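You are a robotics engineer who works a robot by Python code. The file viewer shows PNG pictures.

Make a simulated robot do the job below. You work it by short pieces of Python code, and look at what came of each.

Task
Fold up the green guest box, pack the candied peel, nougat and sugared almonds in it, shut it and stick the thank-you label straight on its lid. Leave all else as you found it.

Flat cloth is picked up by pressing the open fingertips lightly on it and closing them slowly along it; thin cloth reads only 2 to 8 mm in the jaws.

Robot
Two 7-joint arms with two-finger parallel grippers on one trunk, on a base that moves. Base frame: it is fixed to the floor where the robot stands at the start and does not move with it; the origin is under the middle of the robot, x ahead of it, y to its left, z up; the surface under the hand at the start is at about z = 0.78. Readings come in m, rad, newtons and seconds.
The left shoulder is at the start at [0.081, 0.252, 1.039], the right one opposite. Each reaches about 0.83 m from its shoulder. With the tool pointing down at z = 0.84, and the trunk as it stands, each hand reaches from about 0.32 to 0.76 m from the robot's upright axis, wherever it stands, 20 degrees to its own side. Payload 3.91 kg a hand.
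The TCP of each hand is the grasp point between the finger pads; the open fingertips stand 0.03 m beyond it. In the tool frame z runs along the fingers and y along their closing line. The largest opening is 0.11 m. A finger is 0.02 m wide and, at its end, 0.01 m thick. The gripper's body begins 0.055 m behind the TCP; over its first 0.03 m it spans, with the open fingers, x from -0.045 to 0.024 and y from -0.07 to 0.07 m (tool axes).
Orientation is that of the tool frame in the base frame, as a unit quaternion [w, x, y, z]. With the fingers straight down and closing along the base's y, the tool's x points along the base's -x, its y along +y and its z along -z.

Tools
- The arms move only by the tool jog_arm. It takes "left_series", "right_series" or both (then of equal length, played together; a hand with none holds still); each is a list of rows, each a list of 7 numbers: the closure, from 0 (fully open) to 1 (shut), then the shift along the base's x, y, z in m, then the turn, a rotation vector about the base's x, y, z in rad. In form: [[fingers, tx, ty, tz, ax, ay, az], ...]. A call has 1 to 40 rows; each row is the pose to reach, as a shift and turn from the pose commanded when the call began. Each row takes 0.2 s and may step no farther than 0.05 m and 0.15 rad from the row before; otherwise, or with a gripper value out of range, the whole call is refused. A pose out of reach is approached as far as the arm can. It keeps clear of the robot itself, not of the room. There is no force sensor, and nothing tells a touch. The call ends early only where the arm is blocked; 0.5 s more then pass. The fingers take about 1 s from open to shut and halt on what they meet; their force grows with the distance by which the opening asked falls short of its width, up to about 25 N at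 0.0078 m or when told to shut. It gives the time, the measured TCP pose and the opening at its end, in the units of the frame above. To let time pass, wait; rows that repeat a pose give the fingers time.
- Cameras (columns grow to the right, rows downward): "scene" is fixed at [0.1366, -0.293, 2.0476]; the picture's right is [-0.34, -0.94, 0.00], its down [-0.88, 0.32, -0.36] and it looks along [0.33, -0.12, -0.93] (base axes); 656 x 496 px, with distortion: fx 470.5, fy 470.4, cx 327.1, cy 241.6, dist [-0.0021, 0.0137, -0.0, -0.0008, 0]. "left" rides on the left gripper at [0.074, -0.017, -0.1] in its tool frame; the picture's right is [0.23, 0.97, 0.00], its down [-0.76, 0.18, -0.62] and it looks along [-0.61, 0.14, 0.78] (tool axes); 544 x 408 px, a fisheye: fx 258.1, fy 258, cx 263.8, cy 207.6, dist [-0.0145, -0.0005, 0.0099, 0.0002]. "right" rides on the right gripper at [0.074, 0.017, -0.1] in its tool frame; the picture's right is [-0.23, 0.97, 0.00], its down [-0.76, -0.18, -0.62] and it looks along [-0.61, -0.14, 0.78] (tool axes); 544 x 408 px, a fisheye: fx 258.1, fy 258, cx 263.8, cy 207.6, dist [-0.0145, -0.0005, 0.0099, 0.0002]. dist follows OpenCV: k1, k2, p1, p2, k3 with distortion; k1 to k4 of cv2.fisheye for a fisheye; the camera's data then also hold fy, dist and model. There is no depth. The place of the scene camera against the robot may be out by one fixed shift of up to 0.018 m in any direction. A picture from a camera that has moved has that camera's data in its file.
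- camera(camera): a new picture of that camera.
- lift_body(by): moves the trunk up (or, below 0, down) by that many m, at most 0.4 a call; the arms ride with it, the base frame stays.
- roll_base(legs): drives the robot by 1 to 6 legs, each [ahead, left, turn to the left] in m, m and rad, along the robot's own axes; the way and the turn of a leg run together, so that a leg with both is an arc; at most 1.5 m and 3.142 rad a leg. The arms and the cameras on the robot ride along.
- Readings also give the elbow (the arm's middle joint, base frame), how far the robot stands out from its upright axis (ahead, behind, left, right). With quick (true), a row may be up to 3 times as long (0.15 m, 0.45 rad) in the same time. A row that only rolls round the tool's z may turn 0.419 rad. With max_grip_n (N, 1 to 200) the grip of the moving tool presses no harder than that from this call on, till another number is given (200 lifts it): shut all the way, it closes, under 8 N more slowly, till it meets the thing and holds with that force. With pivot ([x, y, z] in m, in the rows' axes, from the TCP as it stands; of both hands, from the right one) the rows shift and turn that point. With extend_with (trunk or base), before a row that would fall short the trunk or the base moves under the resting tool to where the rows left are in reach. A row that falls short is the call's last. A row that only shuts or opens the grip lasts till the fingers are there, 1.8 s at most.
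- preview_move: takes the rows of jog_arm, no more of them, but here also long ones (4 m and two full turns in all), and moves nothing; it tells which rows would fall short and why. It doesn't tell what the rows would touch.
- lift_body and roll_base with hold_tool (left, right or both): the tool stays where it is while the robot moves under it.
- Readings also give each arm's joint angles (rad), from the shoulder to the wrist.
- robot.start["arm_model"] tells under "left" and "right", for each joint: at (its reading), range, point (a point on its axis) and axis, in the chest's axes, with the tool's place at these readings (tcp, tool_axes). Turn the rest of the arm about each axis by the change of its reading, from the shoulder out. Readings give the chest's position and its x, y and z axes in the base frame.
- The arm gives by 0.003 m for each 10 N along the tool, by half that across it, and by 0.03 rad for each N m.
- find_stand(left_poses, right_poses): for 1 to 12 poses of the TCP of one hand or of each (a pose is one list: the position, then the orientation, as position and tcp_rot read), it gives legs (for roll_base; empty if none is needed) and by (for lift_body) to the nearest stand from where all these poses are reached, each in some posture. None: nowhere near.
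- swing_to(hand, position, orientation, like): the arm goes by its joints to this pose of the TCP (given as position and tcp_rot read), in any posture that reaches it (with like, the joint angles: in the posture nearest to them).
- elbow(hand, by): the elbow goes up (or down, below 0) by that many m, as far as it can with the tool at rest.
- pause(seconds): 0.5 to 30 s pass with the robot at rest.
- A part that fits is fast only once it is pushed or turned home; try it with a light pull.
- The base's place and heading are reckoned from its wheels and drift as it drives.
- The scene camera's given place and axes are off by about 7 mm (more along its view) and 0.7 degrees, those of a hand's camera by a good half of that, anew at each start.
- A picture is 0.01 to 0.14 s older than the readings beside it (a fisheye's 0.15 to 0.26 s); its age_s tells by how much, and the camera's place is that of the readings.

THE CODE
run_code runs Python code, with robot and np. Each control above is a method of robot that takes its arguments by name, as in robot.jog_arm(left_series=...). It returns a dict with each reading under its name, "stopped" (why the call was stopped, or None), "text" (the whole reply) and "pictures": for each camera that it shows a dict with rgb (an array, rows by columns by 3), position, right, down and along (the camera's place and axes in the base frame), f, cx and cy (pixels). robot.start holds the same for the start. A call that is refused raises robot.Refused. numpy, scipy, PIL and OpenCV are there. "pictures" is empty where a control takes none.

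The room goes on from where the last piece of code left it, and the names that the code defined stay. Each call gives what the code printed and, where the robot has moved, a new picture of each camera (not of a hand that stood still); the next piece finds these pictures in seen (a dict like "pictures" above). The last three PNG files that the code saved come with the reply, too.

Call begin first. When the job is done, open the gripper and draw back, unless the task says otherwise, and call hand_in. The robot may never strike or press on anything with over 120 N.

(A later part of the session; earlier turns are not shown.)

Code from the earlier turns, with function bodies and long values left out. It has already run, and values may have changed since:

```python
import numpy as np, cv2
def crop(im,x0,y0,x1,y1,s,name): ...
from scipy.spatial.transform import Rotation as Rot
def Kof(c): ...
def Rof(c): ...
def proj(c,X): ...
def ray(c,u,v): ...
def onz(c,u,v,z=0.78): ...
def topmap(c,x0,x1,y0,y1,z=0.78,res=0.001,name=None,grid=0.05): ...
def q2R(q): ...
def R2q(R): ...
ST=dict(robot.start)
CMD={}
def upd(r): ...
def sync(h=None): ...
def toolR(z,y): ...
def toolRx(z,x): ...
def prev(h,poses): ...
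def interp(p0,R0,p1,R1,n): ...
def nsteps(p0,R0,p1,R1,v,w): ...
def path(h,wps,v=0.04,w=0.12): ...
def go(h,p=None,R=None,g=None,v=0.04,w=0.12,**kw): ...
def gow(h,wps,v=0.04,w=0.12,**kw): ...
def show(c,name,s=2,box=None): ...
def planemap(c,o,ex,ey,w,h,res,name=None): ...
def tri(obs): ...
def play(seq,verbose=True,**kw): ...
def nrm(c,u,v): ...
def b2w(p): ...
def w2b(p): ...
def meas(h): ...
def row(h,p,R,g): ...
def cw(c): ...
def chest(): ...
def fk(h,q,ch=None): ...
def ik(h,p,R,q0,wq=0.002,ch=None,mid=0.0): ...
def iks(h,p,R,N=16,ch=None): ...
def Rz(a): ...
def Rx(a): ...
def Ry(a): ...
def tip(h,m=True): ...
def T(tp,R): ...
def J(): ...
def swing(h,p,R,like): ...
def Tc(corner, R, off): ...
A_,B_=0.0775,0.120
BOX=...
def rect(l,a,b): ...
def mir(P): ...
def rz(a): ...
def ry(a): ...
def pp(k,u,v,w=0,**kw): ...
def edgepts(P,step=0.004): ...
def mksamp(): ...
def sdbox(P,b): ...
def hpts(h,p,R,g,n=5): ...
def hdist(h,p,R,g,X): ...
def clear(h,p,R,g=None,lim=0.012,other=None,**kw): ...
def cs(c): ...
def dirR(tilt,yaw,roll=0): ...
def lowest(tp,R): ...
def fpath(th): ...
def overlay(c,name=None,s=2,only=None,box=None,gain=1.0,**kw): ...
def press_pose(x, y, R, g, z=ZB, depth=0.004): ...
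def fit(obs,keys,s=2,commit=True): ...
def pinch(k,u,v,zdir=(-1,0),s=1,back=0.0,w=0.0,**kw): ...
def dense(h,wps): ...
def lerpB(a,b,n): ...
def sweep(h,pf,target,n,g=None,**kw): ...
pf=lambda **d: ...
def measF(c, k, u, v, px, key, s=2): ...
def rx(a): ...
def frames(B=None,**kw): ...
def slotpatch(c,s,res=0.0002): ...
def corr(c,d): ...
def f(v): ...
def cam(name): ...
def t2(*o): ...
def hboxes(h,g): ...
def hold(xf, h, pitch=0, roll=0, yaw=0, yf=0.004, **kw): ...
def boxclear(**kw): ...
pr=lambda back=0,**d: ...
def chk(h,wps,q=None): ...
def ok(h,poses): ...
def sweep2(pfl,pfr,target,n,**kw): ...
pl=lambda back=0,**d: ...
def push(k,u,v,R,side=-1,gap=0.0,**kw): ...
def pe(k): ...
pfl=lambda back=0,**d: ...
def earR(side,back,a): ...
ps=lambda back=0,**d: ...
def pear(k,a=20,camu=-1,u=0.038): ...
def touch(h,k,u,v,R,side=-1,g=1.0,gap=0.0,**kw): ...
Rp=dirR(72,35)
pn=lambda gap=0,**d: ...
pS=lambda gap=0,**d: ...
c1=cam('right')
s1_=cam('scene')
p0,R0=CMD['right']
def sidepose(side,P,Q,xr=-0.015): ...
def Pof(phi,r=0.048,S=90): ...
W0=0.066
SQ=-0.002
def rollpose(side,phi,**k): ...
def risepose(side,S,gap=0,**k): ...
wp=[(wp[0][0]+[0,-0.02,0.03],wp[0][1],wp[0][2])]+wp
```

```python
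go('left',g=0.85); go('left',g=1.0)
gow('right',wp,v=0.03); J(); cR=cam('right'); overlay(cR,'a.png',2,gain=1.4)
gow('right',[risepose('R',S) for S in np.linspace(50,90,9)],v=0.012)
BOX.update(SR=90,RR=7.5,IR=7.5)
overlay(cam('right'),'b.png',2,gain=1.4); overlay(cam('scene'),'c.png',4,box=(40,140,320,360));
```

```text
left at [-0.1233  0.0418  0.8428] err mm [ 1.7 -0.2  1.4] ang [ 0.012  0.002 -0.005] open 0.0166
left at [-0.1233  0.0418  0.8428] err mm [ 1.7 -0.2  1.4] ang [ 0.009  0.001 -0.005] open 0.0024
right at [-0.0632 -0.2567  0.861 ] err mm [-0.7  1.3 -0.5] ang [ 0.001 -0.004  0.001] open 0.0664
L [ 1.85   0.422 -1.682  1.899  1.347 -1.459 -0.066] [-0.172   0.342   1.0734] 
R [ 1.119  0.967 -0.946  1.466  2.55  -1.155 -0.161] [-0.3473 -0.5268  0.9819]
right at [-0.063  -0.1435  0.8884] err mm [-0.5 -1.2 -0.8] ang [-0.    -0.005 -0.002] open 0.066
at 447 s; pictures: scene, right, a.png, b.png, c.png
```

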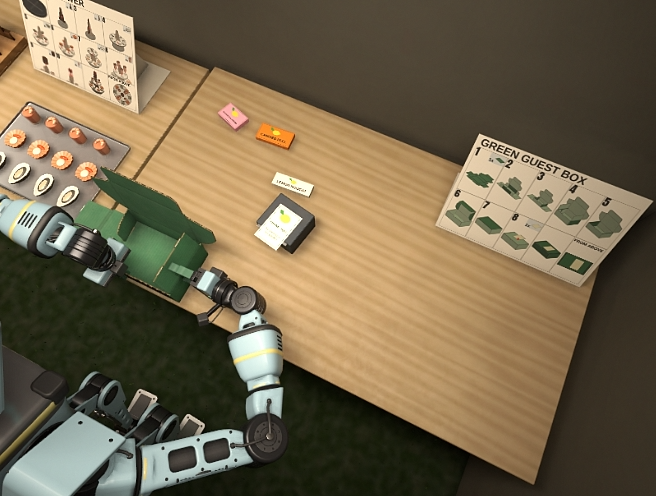

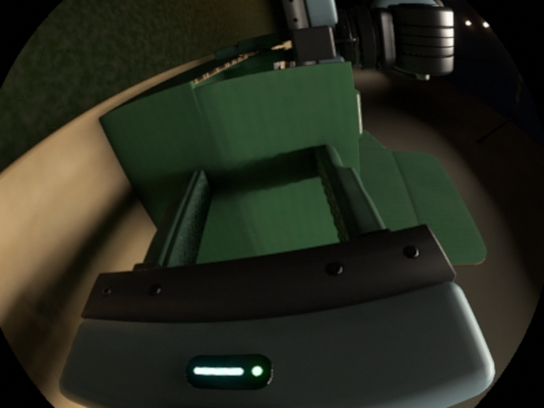

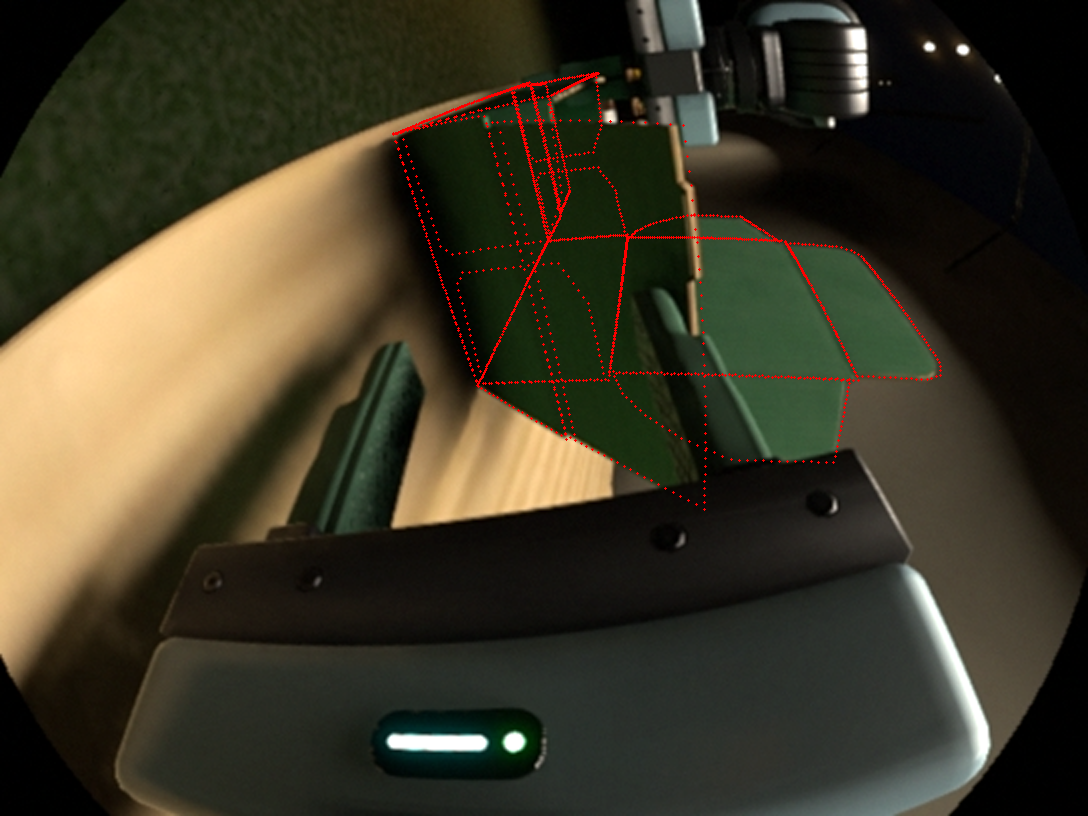

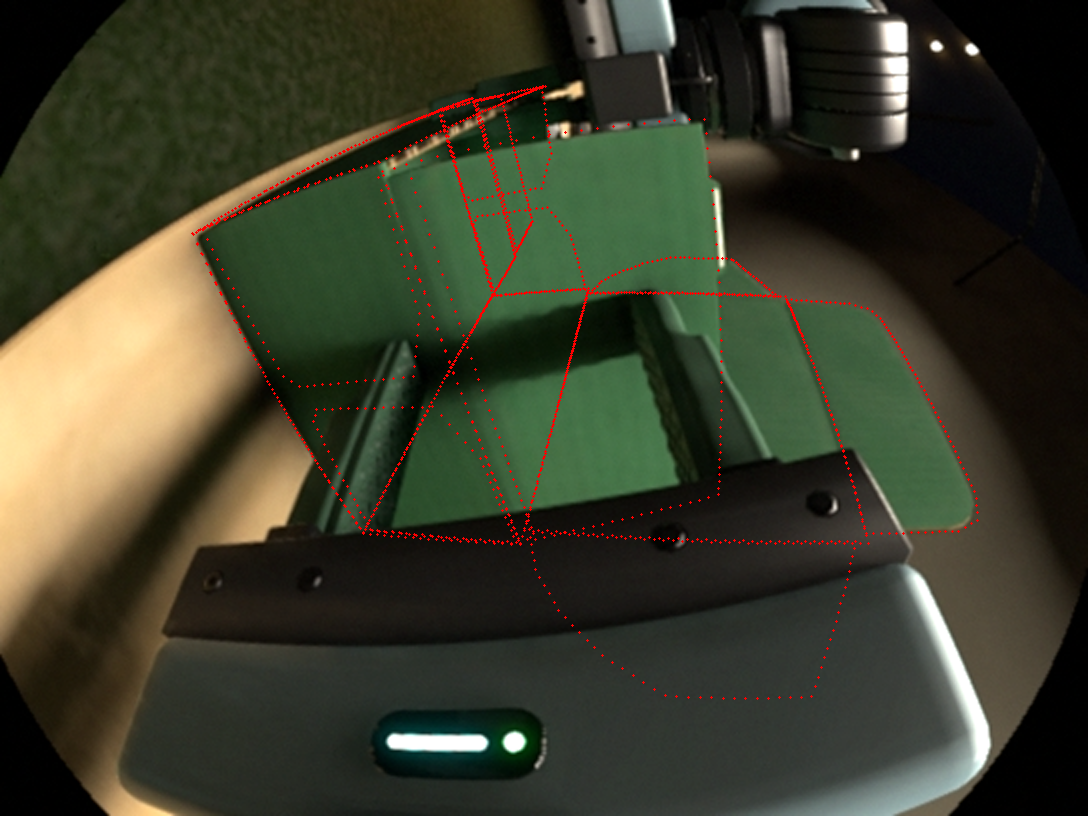

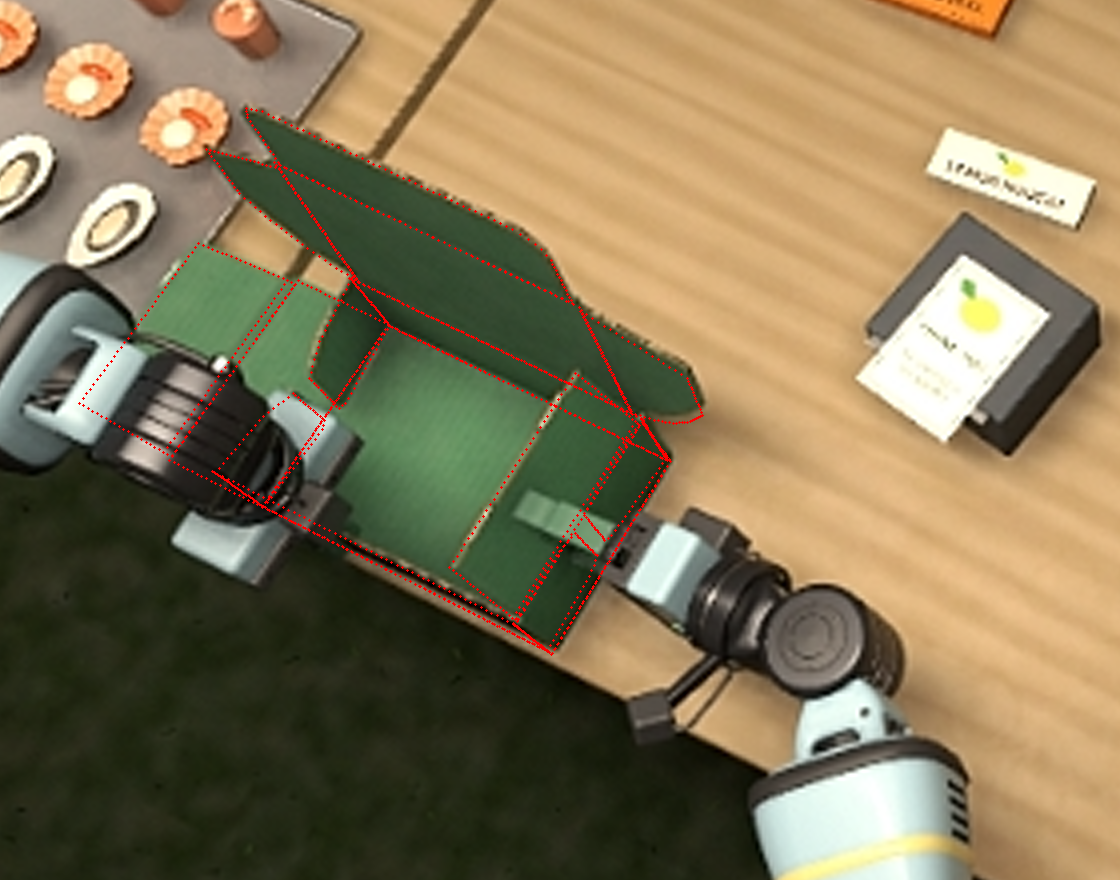

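```python
gow('right',[rollpose('R',ph) for ph in np.linspace(15,95,17)],v=0.012)
BOX.update(RR=47.5,IR=47.5); print(meas('left')[0]-CMD['left'][0],ST['left_opening'])
overlay(cam('right'),'b.png',2,gain=1.4); overlay(cam('left'),'a.png',2); overlay(cam('scene'),'c.png',4,box=(40,140,320,360));
```

```text
right at [-0.0634 -0.1082  0.8714] err mm [-0.9  0.8  1.2] ang [ 0.005 -0.007 -0.002] open 0.0668
[ 0.0016 -0.0001  0.0014] 0.0027
at 451 s; pictures: scene, right, b.png, a.png, c.png
```

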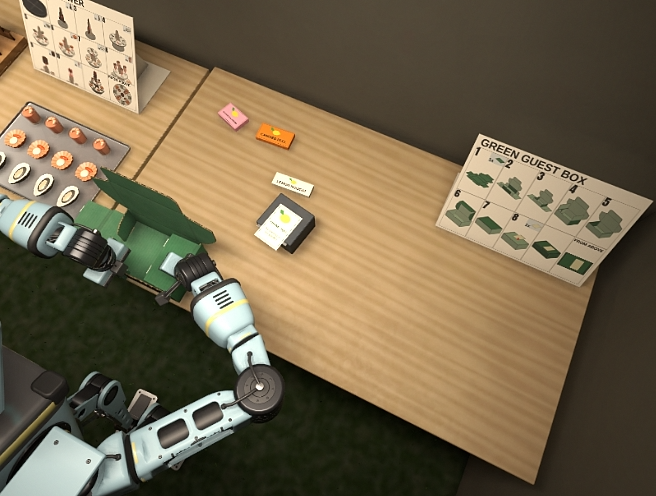

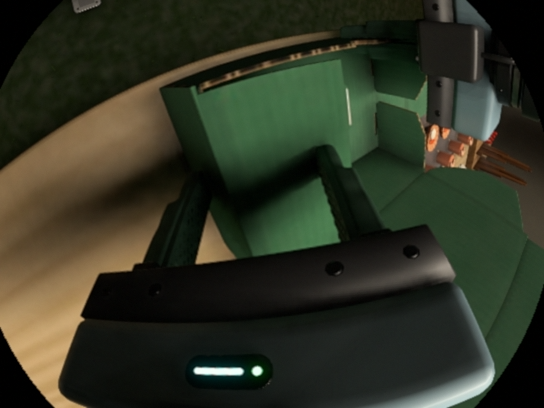

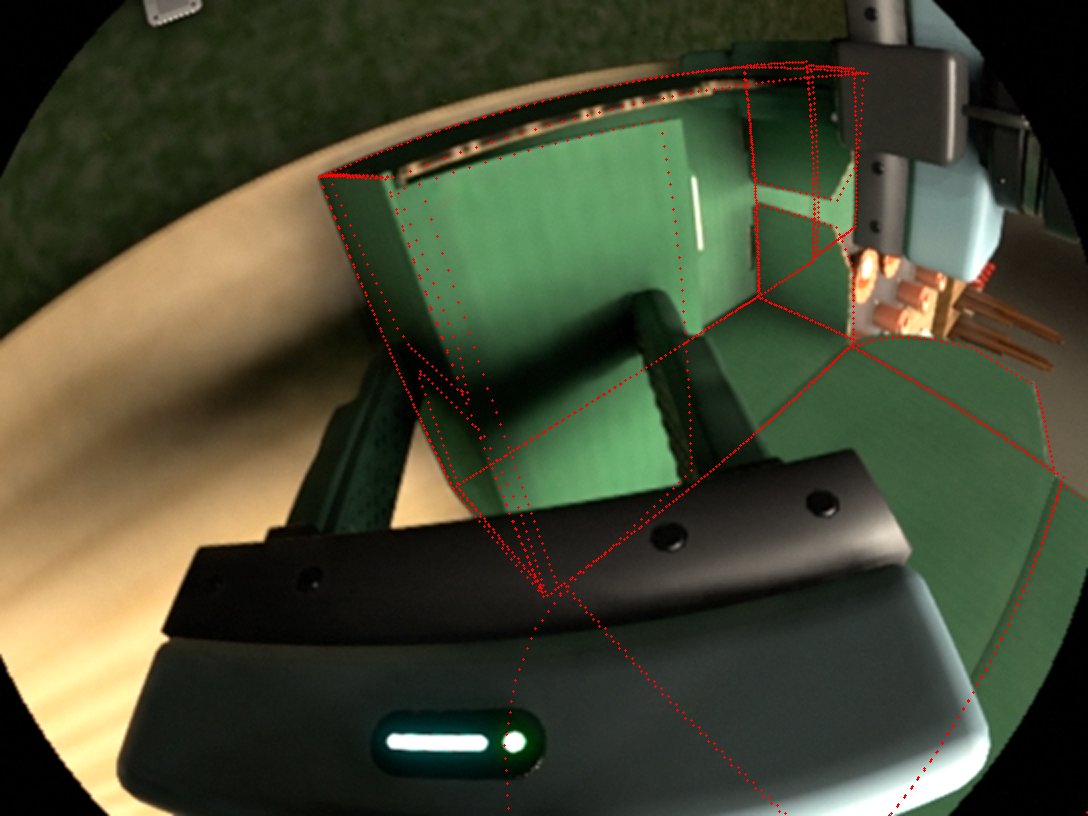

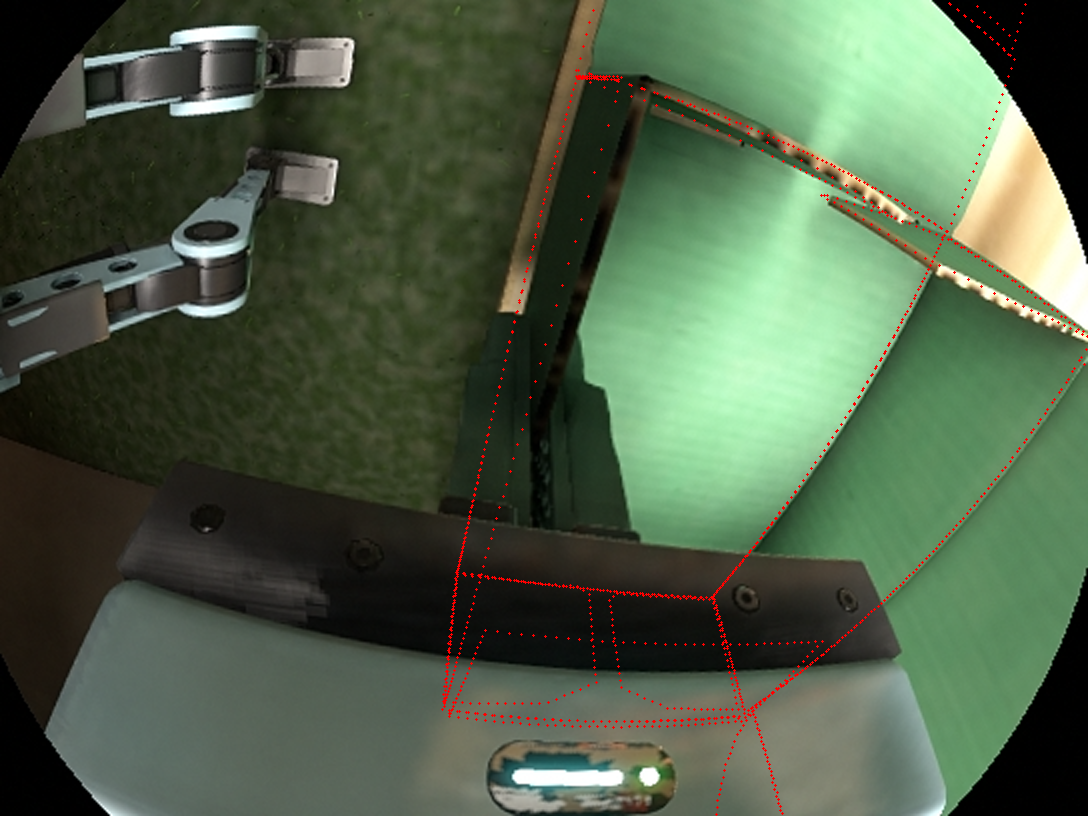

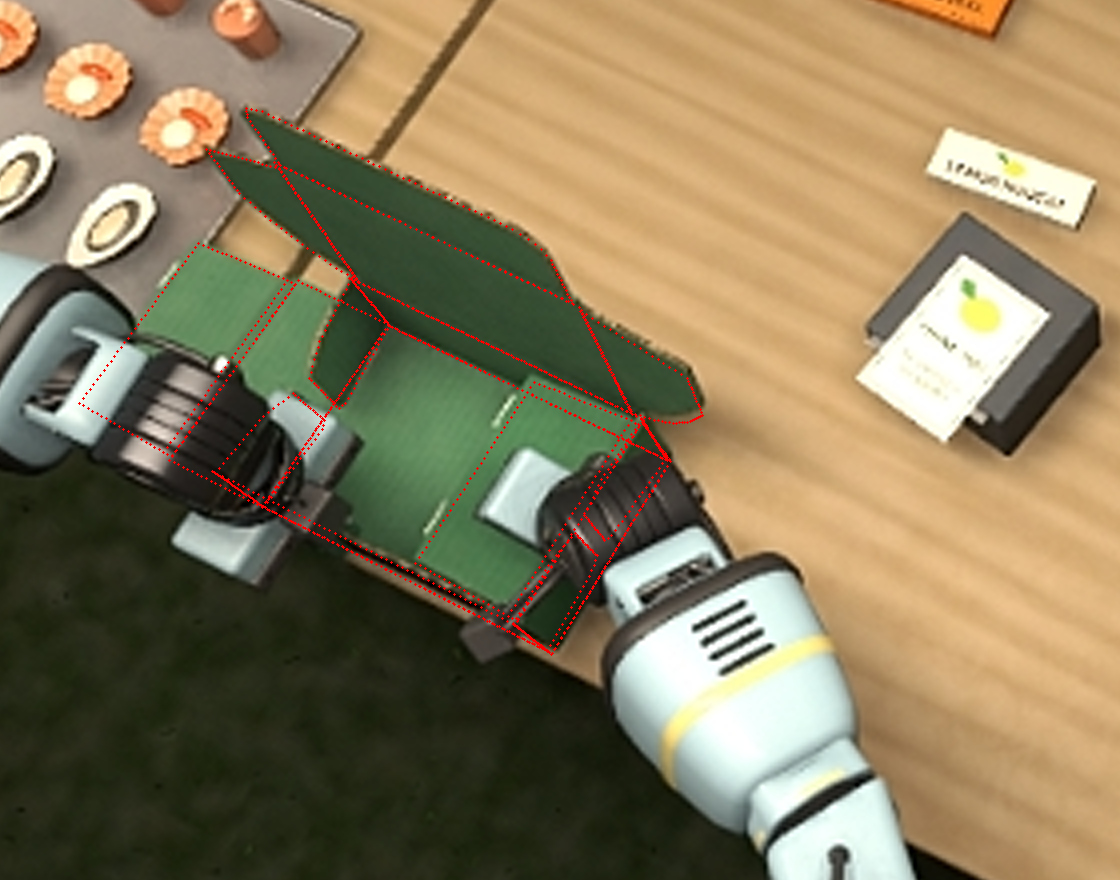

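```python
def rollseq(h,side,phis,**k):
    seq=[]
    for ph in phis:
        p,R,g=rollpose(side,ph); seq+=[(p,R,g)]*2
    return play({h:seq},**k)
rollseq('right','R',[101,108,115,122,129,136,143,150,155])
print(rollpose('R',155)[2],0.11*(1-rollpose('R',155)[2]))
BOX.update(RR=85,IR=70)
overlay(cam('right'),'b.png',2,gain=1.6); show(cam('scene'),'c.png',4,box=(40,140,320,360))
```

```text
right at [-0.0636 -0.1077  0.8495] err mm [-1.1 -0.3  0.9] ang [-0.002 -0.004  0.001] open 0.0291
0.7227543029711607 0.03049702667317232
at 455 s; pictures: scene, right, b.png, c.png
```

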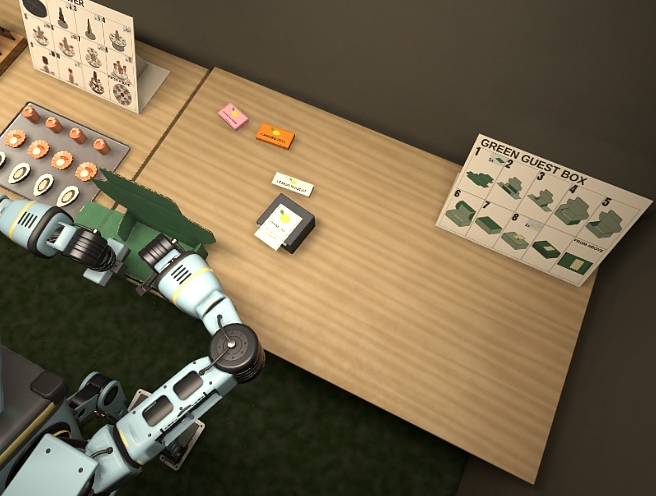

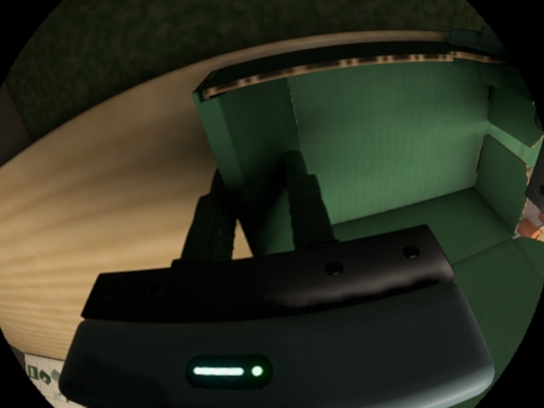

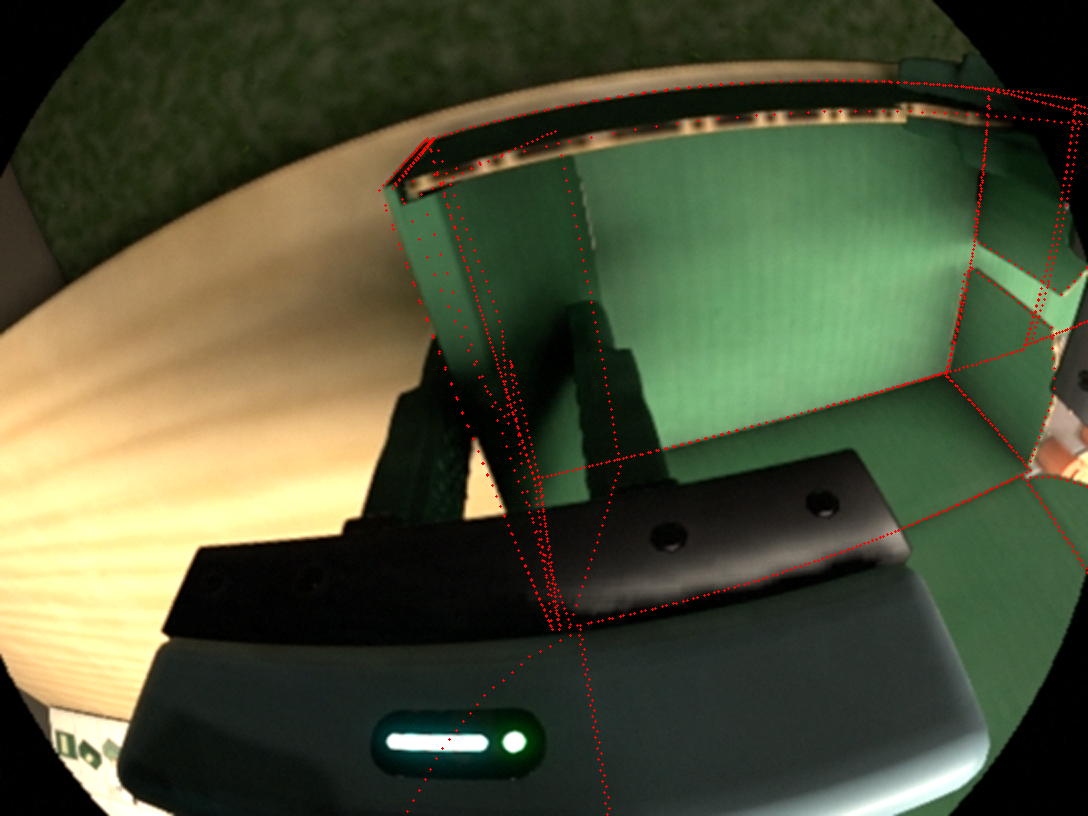

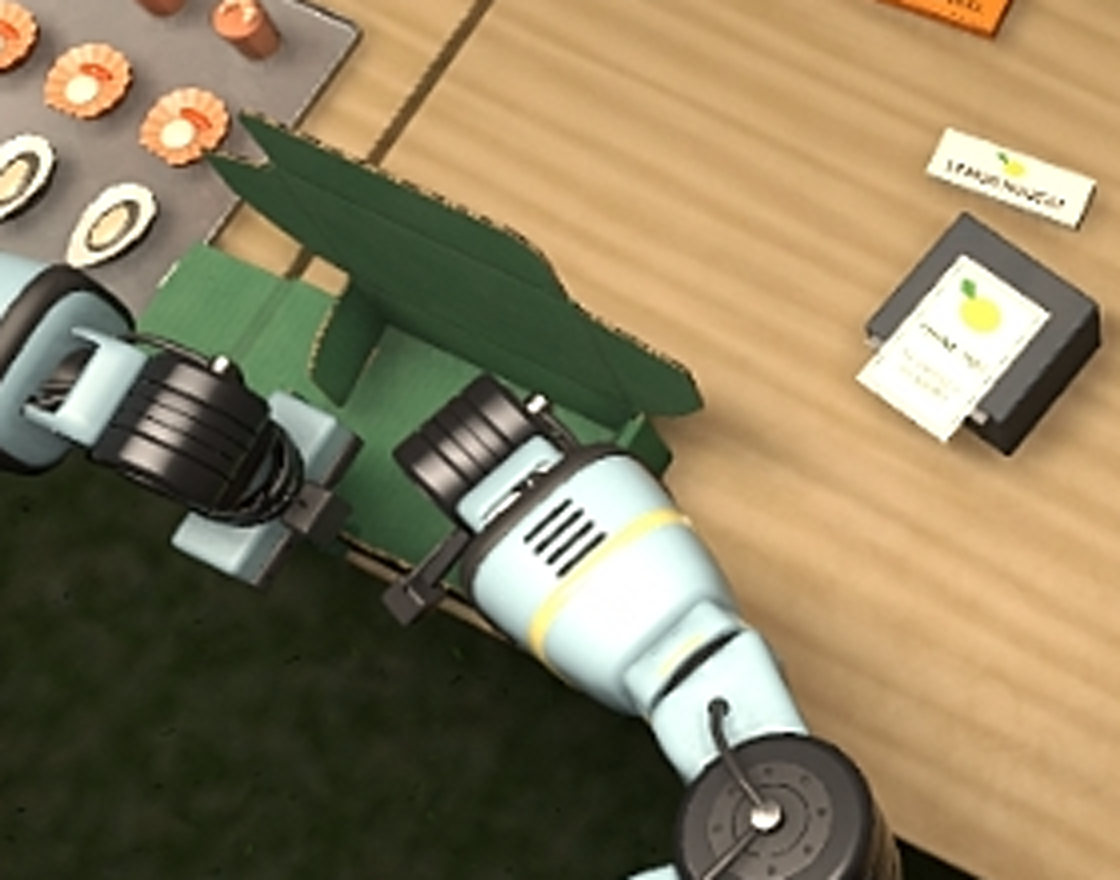

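```python
for ph in (162,168,174,180):
    rollseq('right','R',[ph]); print(ph,0.11*(1-rollpose('R',ph)[2]))
BOX.update(RR=90,IR=90)
overlay(cam('right'),'b.png',2,gain=1.6);
```

```text
right at [-0.0633 -0.108   0.8486] err mm [-0.8  0.9  1.9] ang [-0.004 -0.003 -0.   ] open 0.0247
162 0.02510598401843991
right at [-0.0633 -0.1087  0.8483] err mm [-0.8  2.1  3.2] ang [ 0.005 -0.004  0.002] open 0.0225
168 0.02032084817975152
right at [-0.0631 -0.1108  0.8477] err mm [-0.6  2.   3.6] ang [ 0.022 -0.001  0.002] open 0.0215
174 0.015402003740623914
right at [-0.0631 -0.1112  0.8479] err mm [-0.6  3.6  4.5] ang [ 0.025 -0.002  0.002] open 0.0215
180 0.010400000000000006
at 457 s; pictures: scene, right, b.png
```

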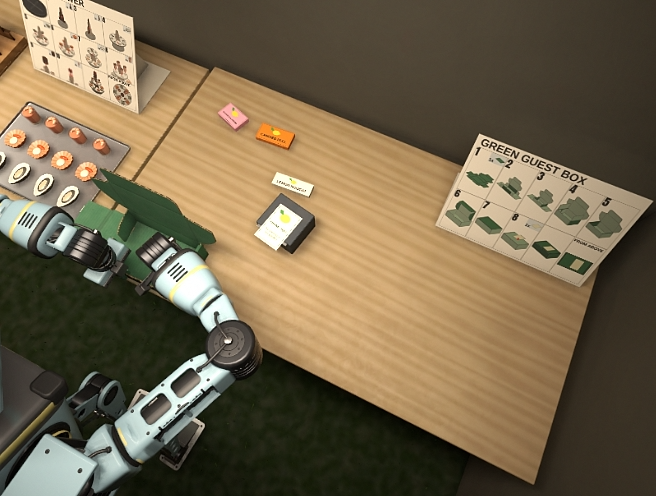

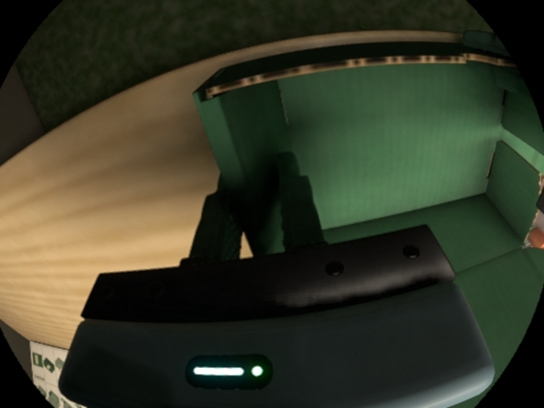

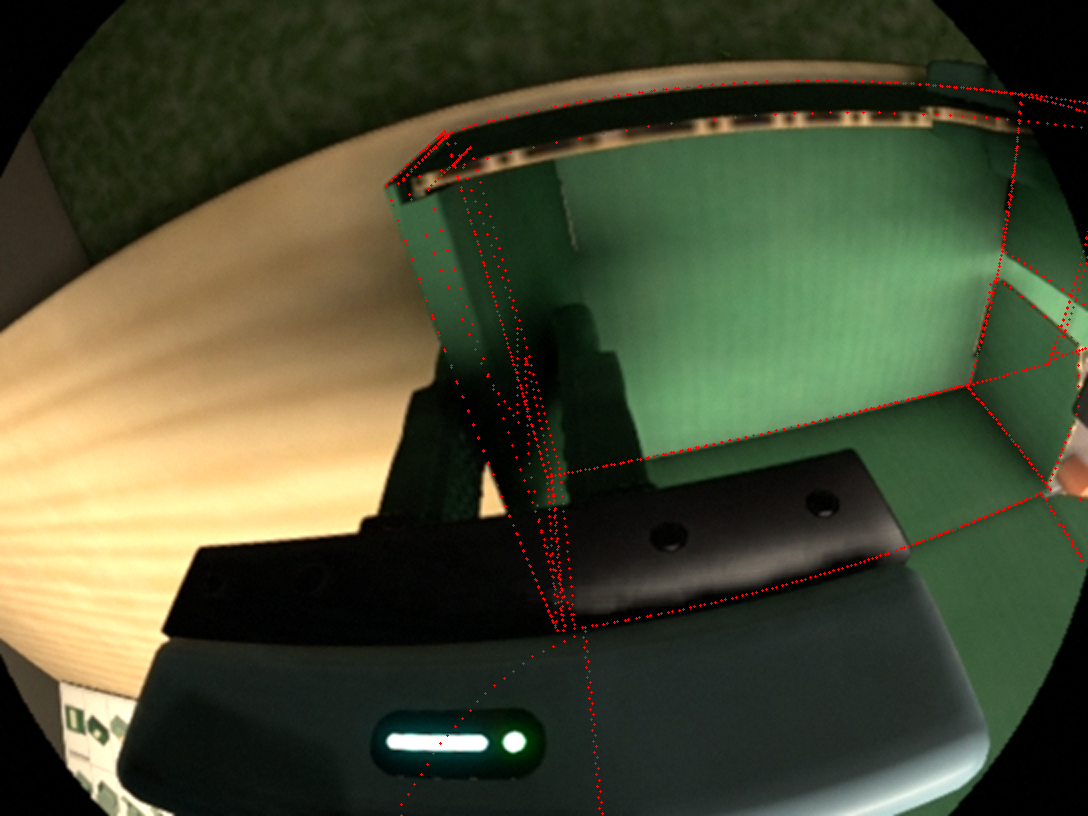

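```python
def sq(side,w,z,beta=0,ds=0.0,**k):
    b=np.radians(beta); Q=np.array([SQ+ds,z]); return sidepose(side,Q+w*np.array([np.cos(b),np.sin(b)]),Q,**k)
seq=[sq('R',0.027,0.036,2)]*3+[sq('R',0.031,0.029,1)]*2+[sq('R',0.035,0.021,0)]*2+[sq('R',0.039,0.014,0)]*2
play({'right':seq}); c1=cam('right')
for w in (0.034,0.029,0.024,0.019):
    play({'right':[sq('R',w,0.014,0)]*2}); print(w)
    if ST['right_opening']>w+0.007: break
overlay(c1,'a.png',2,gain=1.6,RR=90,IR=68); overlay(cam('right'),'b.png',2,gain=1.6);
```

```text
right at [-0.0629 -0.1005  0.8256] err mm [-0.4 -0.   0.2] ang [-0.002 -0.005  0.004] open 0.0391
right at [-0.0639 -0.1038  0.8251] err mm [-1.4 -0.8 -0.3] ang [-0.004 -0.006  0.004] open 0.0336
0.034
right at [-0.0628 -0.1053  0.8247] err mm [-0.3  0.2 -0.7] ang [-0.002 -0.005  0.001] open 0.0306
0.029
right at [-0.0639 -0.1084  0.8273] err mm [-1.4 -0.4  1.9] ang [ 0.012 -0.003 -0.002] open 0.0278
0.024
right at [-0.0625 -0.1096  0.8267] err mm [-0.   0.9  1.3] ang [ 0.019 -0.005 -0.002] open 0.0247
0.019
at 462 s; pictures: scene, right, a.png, b.png
```

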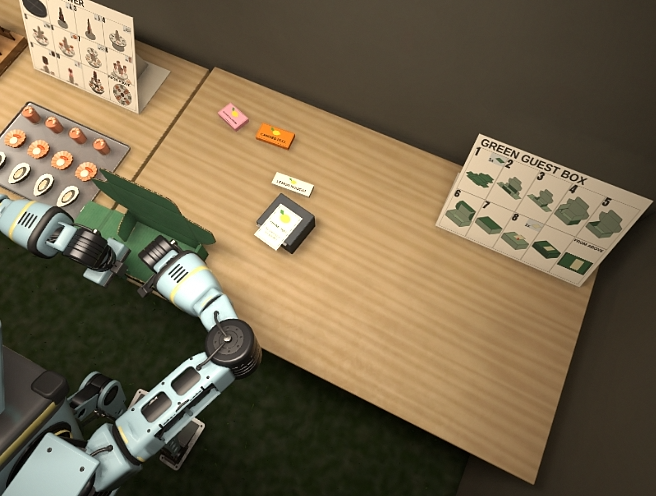

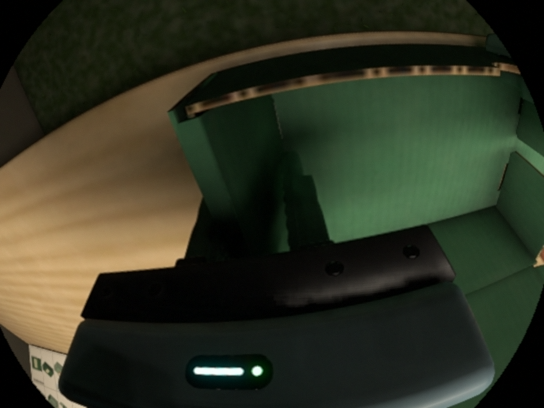

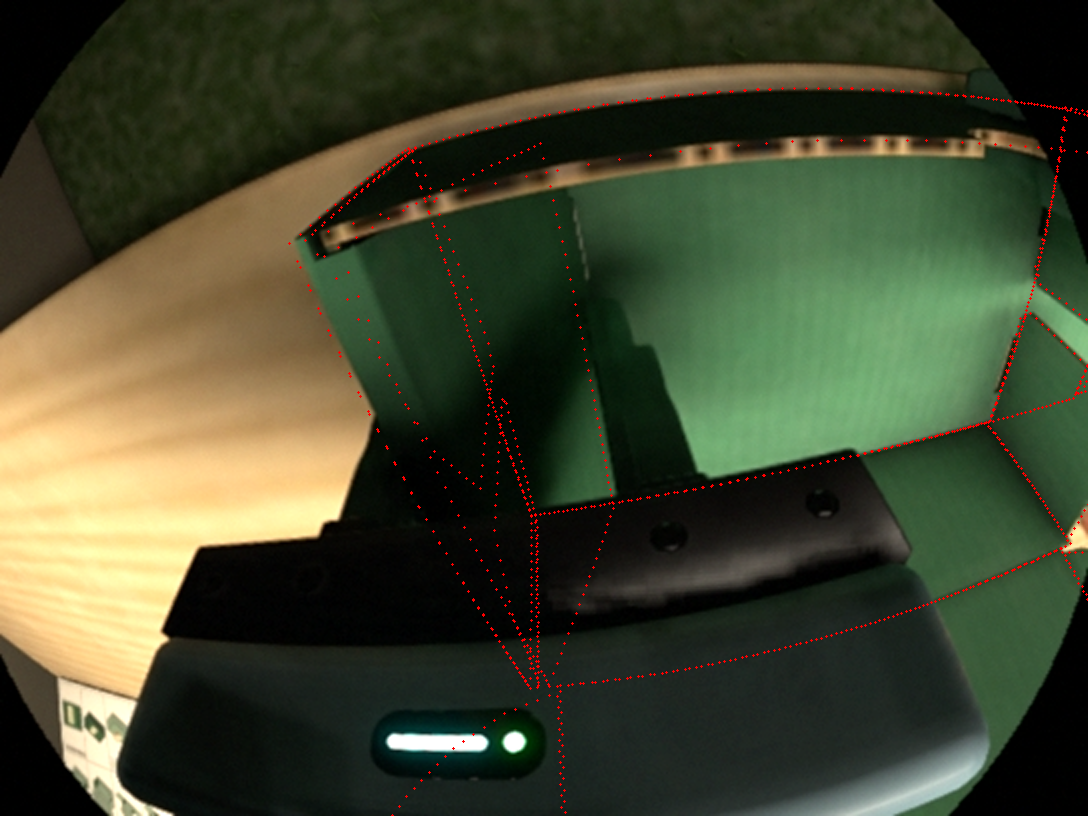

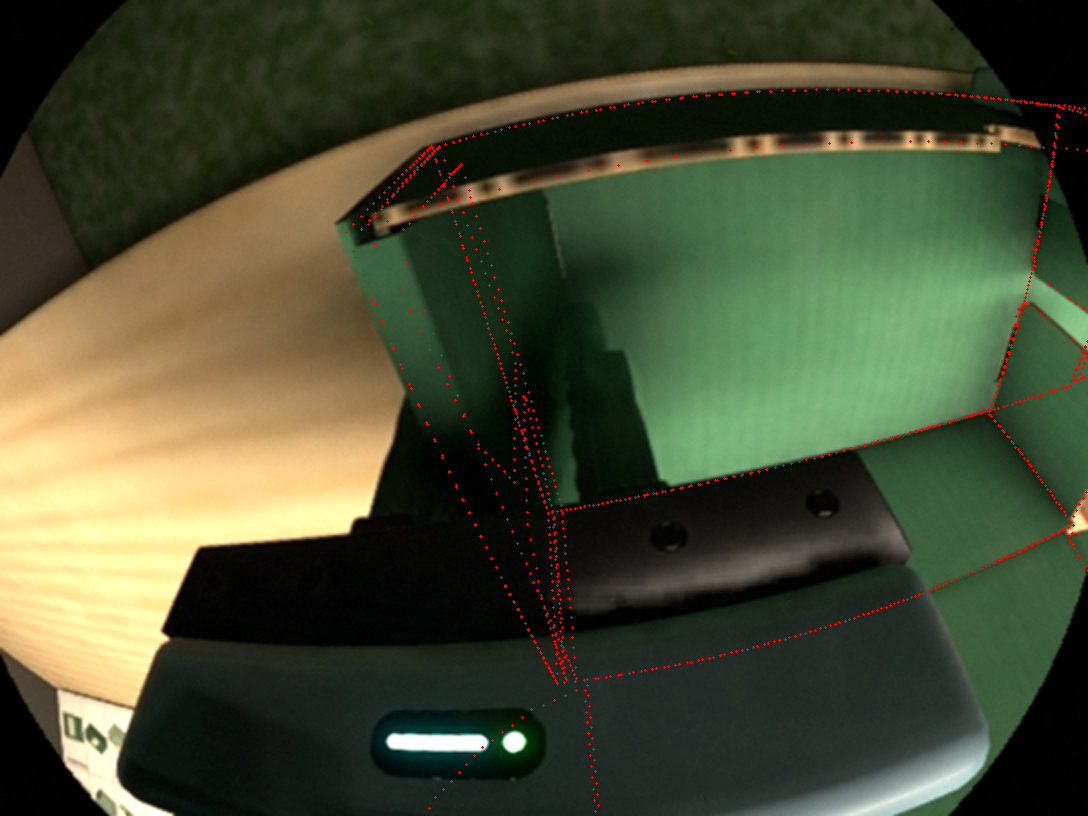

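```python
for i in range(6):
    w=ST['right_opening']; p,R,g=sq('R',max(w-0.003,0.010),0.0145,0)
    play({'right':[(p,R,1.0)]*3})
    if ST['right_opening']<0.0125 or (i>0 and w-ST['right_opening']<0.0003): break
overlay(cam('right'),'b.png',2,gain=1.8);
```

```text
right at [-0.0623 -0.1099  0.827 ] err mm [ 0.2 -0.8  1.1] ang [ 0.019 -0.005 -0.002] open 0.0235
right at [-0.0623 -0.1099  0.827 ] err mm [ 0.2 -0.2  1.1] ang [ 0.019 -0.005 -0.002] open 0.0235
at 463 s; pictures: scene, b.png
```

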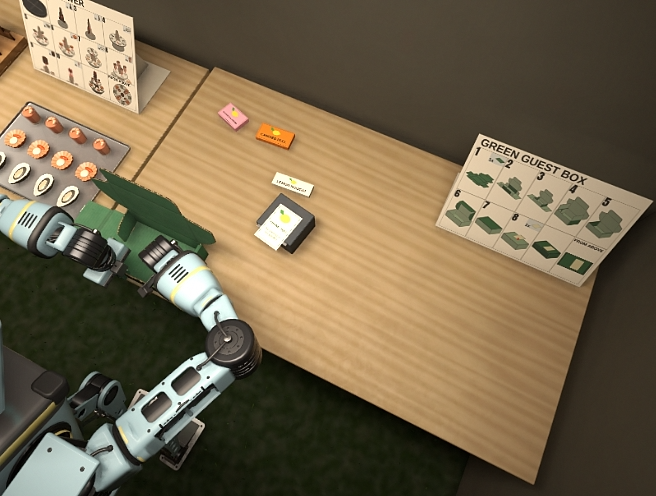

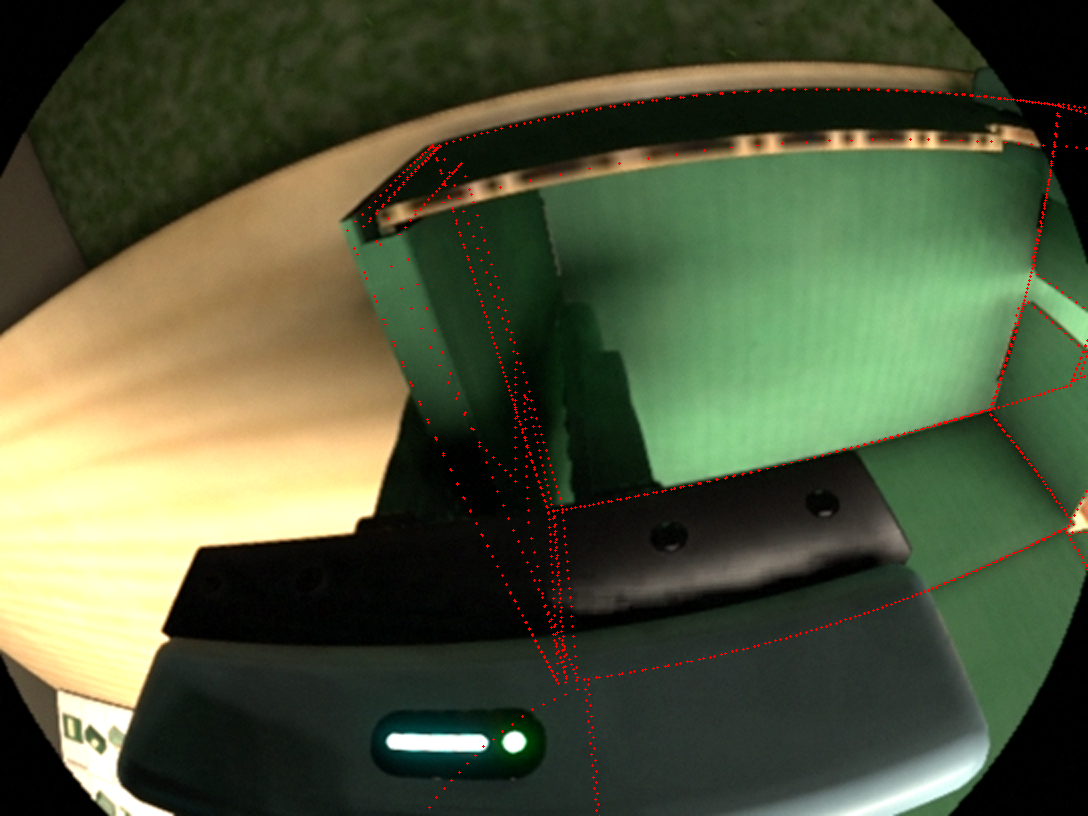

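```python
for b in (2,4,6):
    w=ST['right_opening']; p,R,g=sq('R',max(w-0.002,0.010),0.0145,b)
    play({'right':[(p,R,1.0)]*3}); print(b,'left err',meas('left')[0]-CMD['left'][0],(meas('left')[1]*CMD['left'][1].inv()).as_rotvec())
    if ST['right_opening']<0.015: break
overlay(cam('right'),'b.png',2,gain=1.8);
```

```text
right at [-0.0626 -0.111   0.8273] err mm [-0.1 -0.7  1. ] ang [ 0.003 -0.003  0.002] open 0.019
2 left err [ 0.0021 -0.0009  0.    ] [ 0.0045  0.0004 -0.0003]
right at [-0.0627 -0.1156  0.8271] err mm [-0.2 -2.   0.7] ang [-0.01  -0.003  0.002] open 0.0127
4 left err [ 0.0018 -0.0007  0.    ] [ 0.0052  0.0022 -0.0003]
at 465 s; pictures: scene, right, b.png
```

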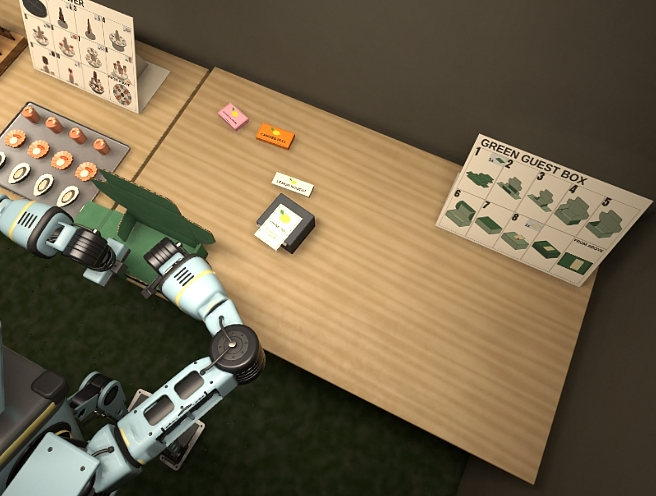

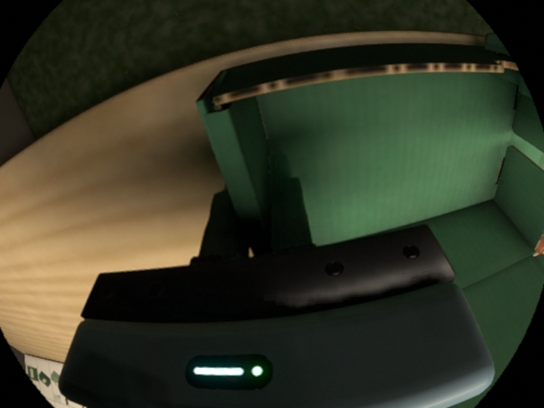

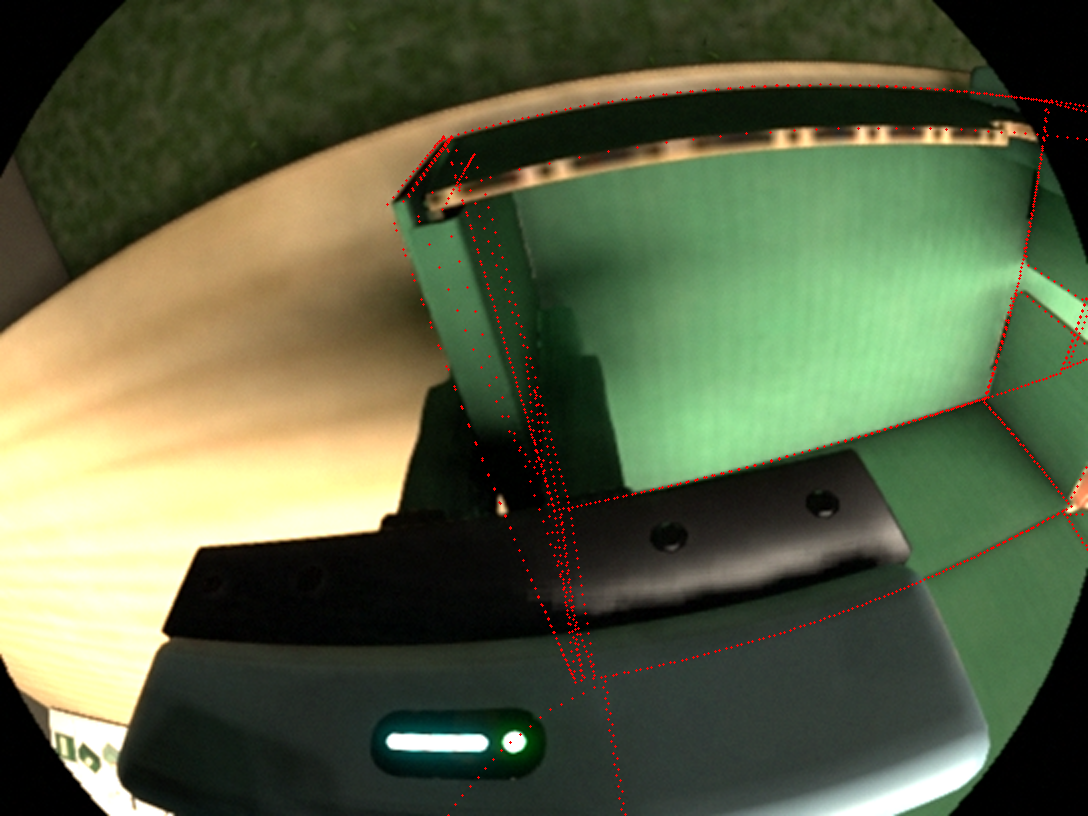

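```python
for b in (2.5,1,0):
    w=ST['right_opening']; p,R,g=sq('R',max(w-0.002,0.009),0.0145,b)
    play({'right':[(p,R,1.0)]*3}); print(b)
overlay(cam('right'),'b.png',3,gain=1.8,box=(140,30,400,280));
```

```text
right at [-0.0634 -0.1158  0.8277] err mm [-0.9  0.2  1.6] ang [ 0.005 -0.001  0.002] open 0.0124
2.5
right at [-0.0634 -0.1152  0.8278] err mm [-0.9  0.1  1.8] ang [ 0.005 -0.001  0.001] open 0.0117
1
right at [-0.063  -0.1159  0.8277] err mm [-0.5 -0.7  1.8] ang [0.    0.    0.002] open 0.0089
0
at 468 s; pictures: scene, right, b.png
```

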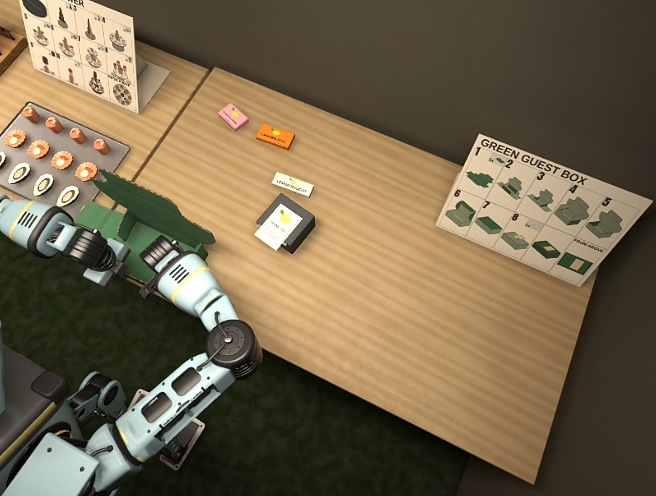

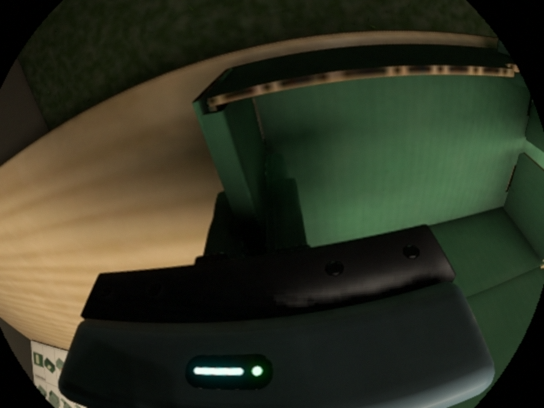

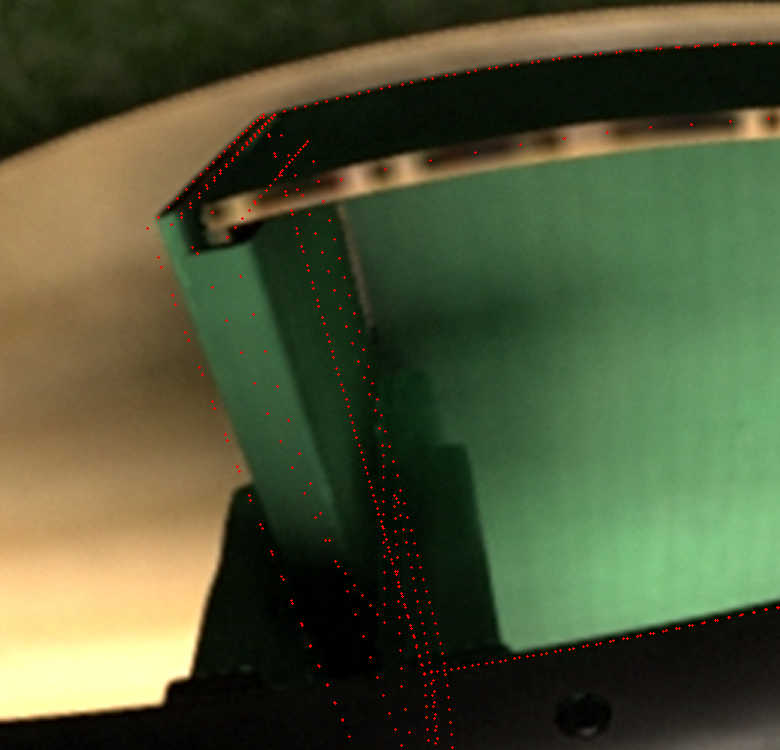

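```python
p,R,g=sq('R',0.009,0.0145,0)
play({'right':[(p,R,1-0.0095/0.11)]*4}); play({'right':[(p,R,1-0.0135/0.11)]*4}); c1=cam('right')
play({'right':[(p,R,1-0.03/0.11)]*4})
overlay(c1,'a.png',3,gain=1.8,box=(140,30,400,280),only=[]); overlay(cam('right'),'b.png',3,gain=1.8,box=(140,30,400,280),only=[]);
```

```text
right at [-0.0632 -0.1157  0.8252] err mm [-0.7 -0.2 -0.7] ang [-0.001  0.002 -0.   ] open 0.0096
right at [-0.0629 -0.1161  0.8248] err mm [-0.4 -0.6 -1.1] ang [-0.001  0.002 -0.   ] open 0.0137
right at [-0.063  -0.1156  0.8248] err mm [-0.5 -0.1 -1.1] ang [-0.001  0.002 -0.   ] open 0.0298
at 471 s; pictures: scene, right, a.png, b.png
```

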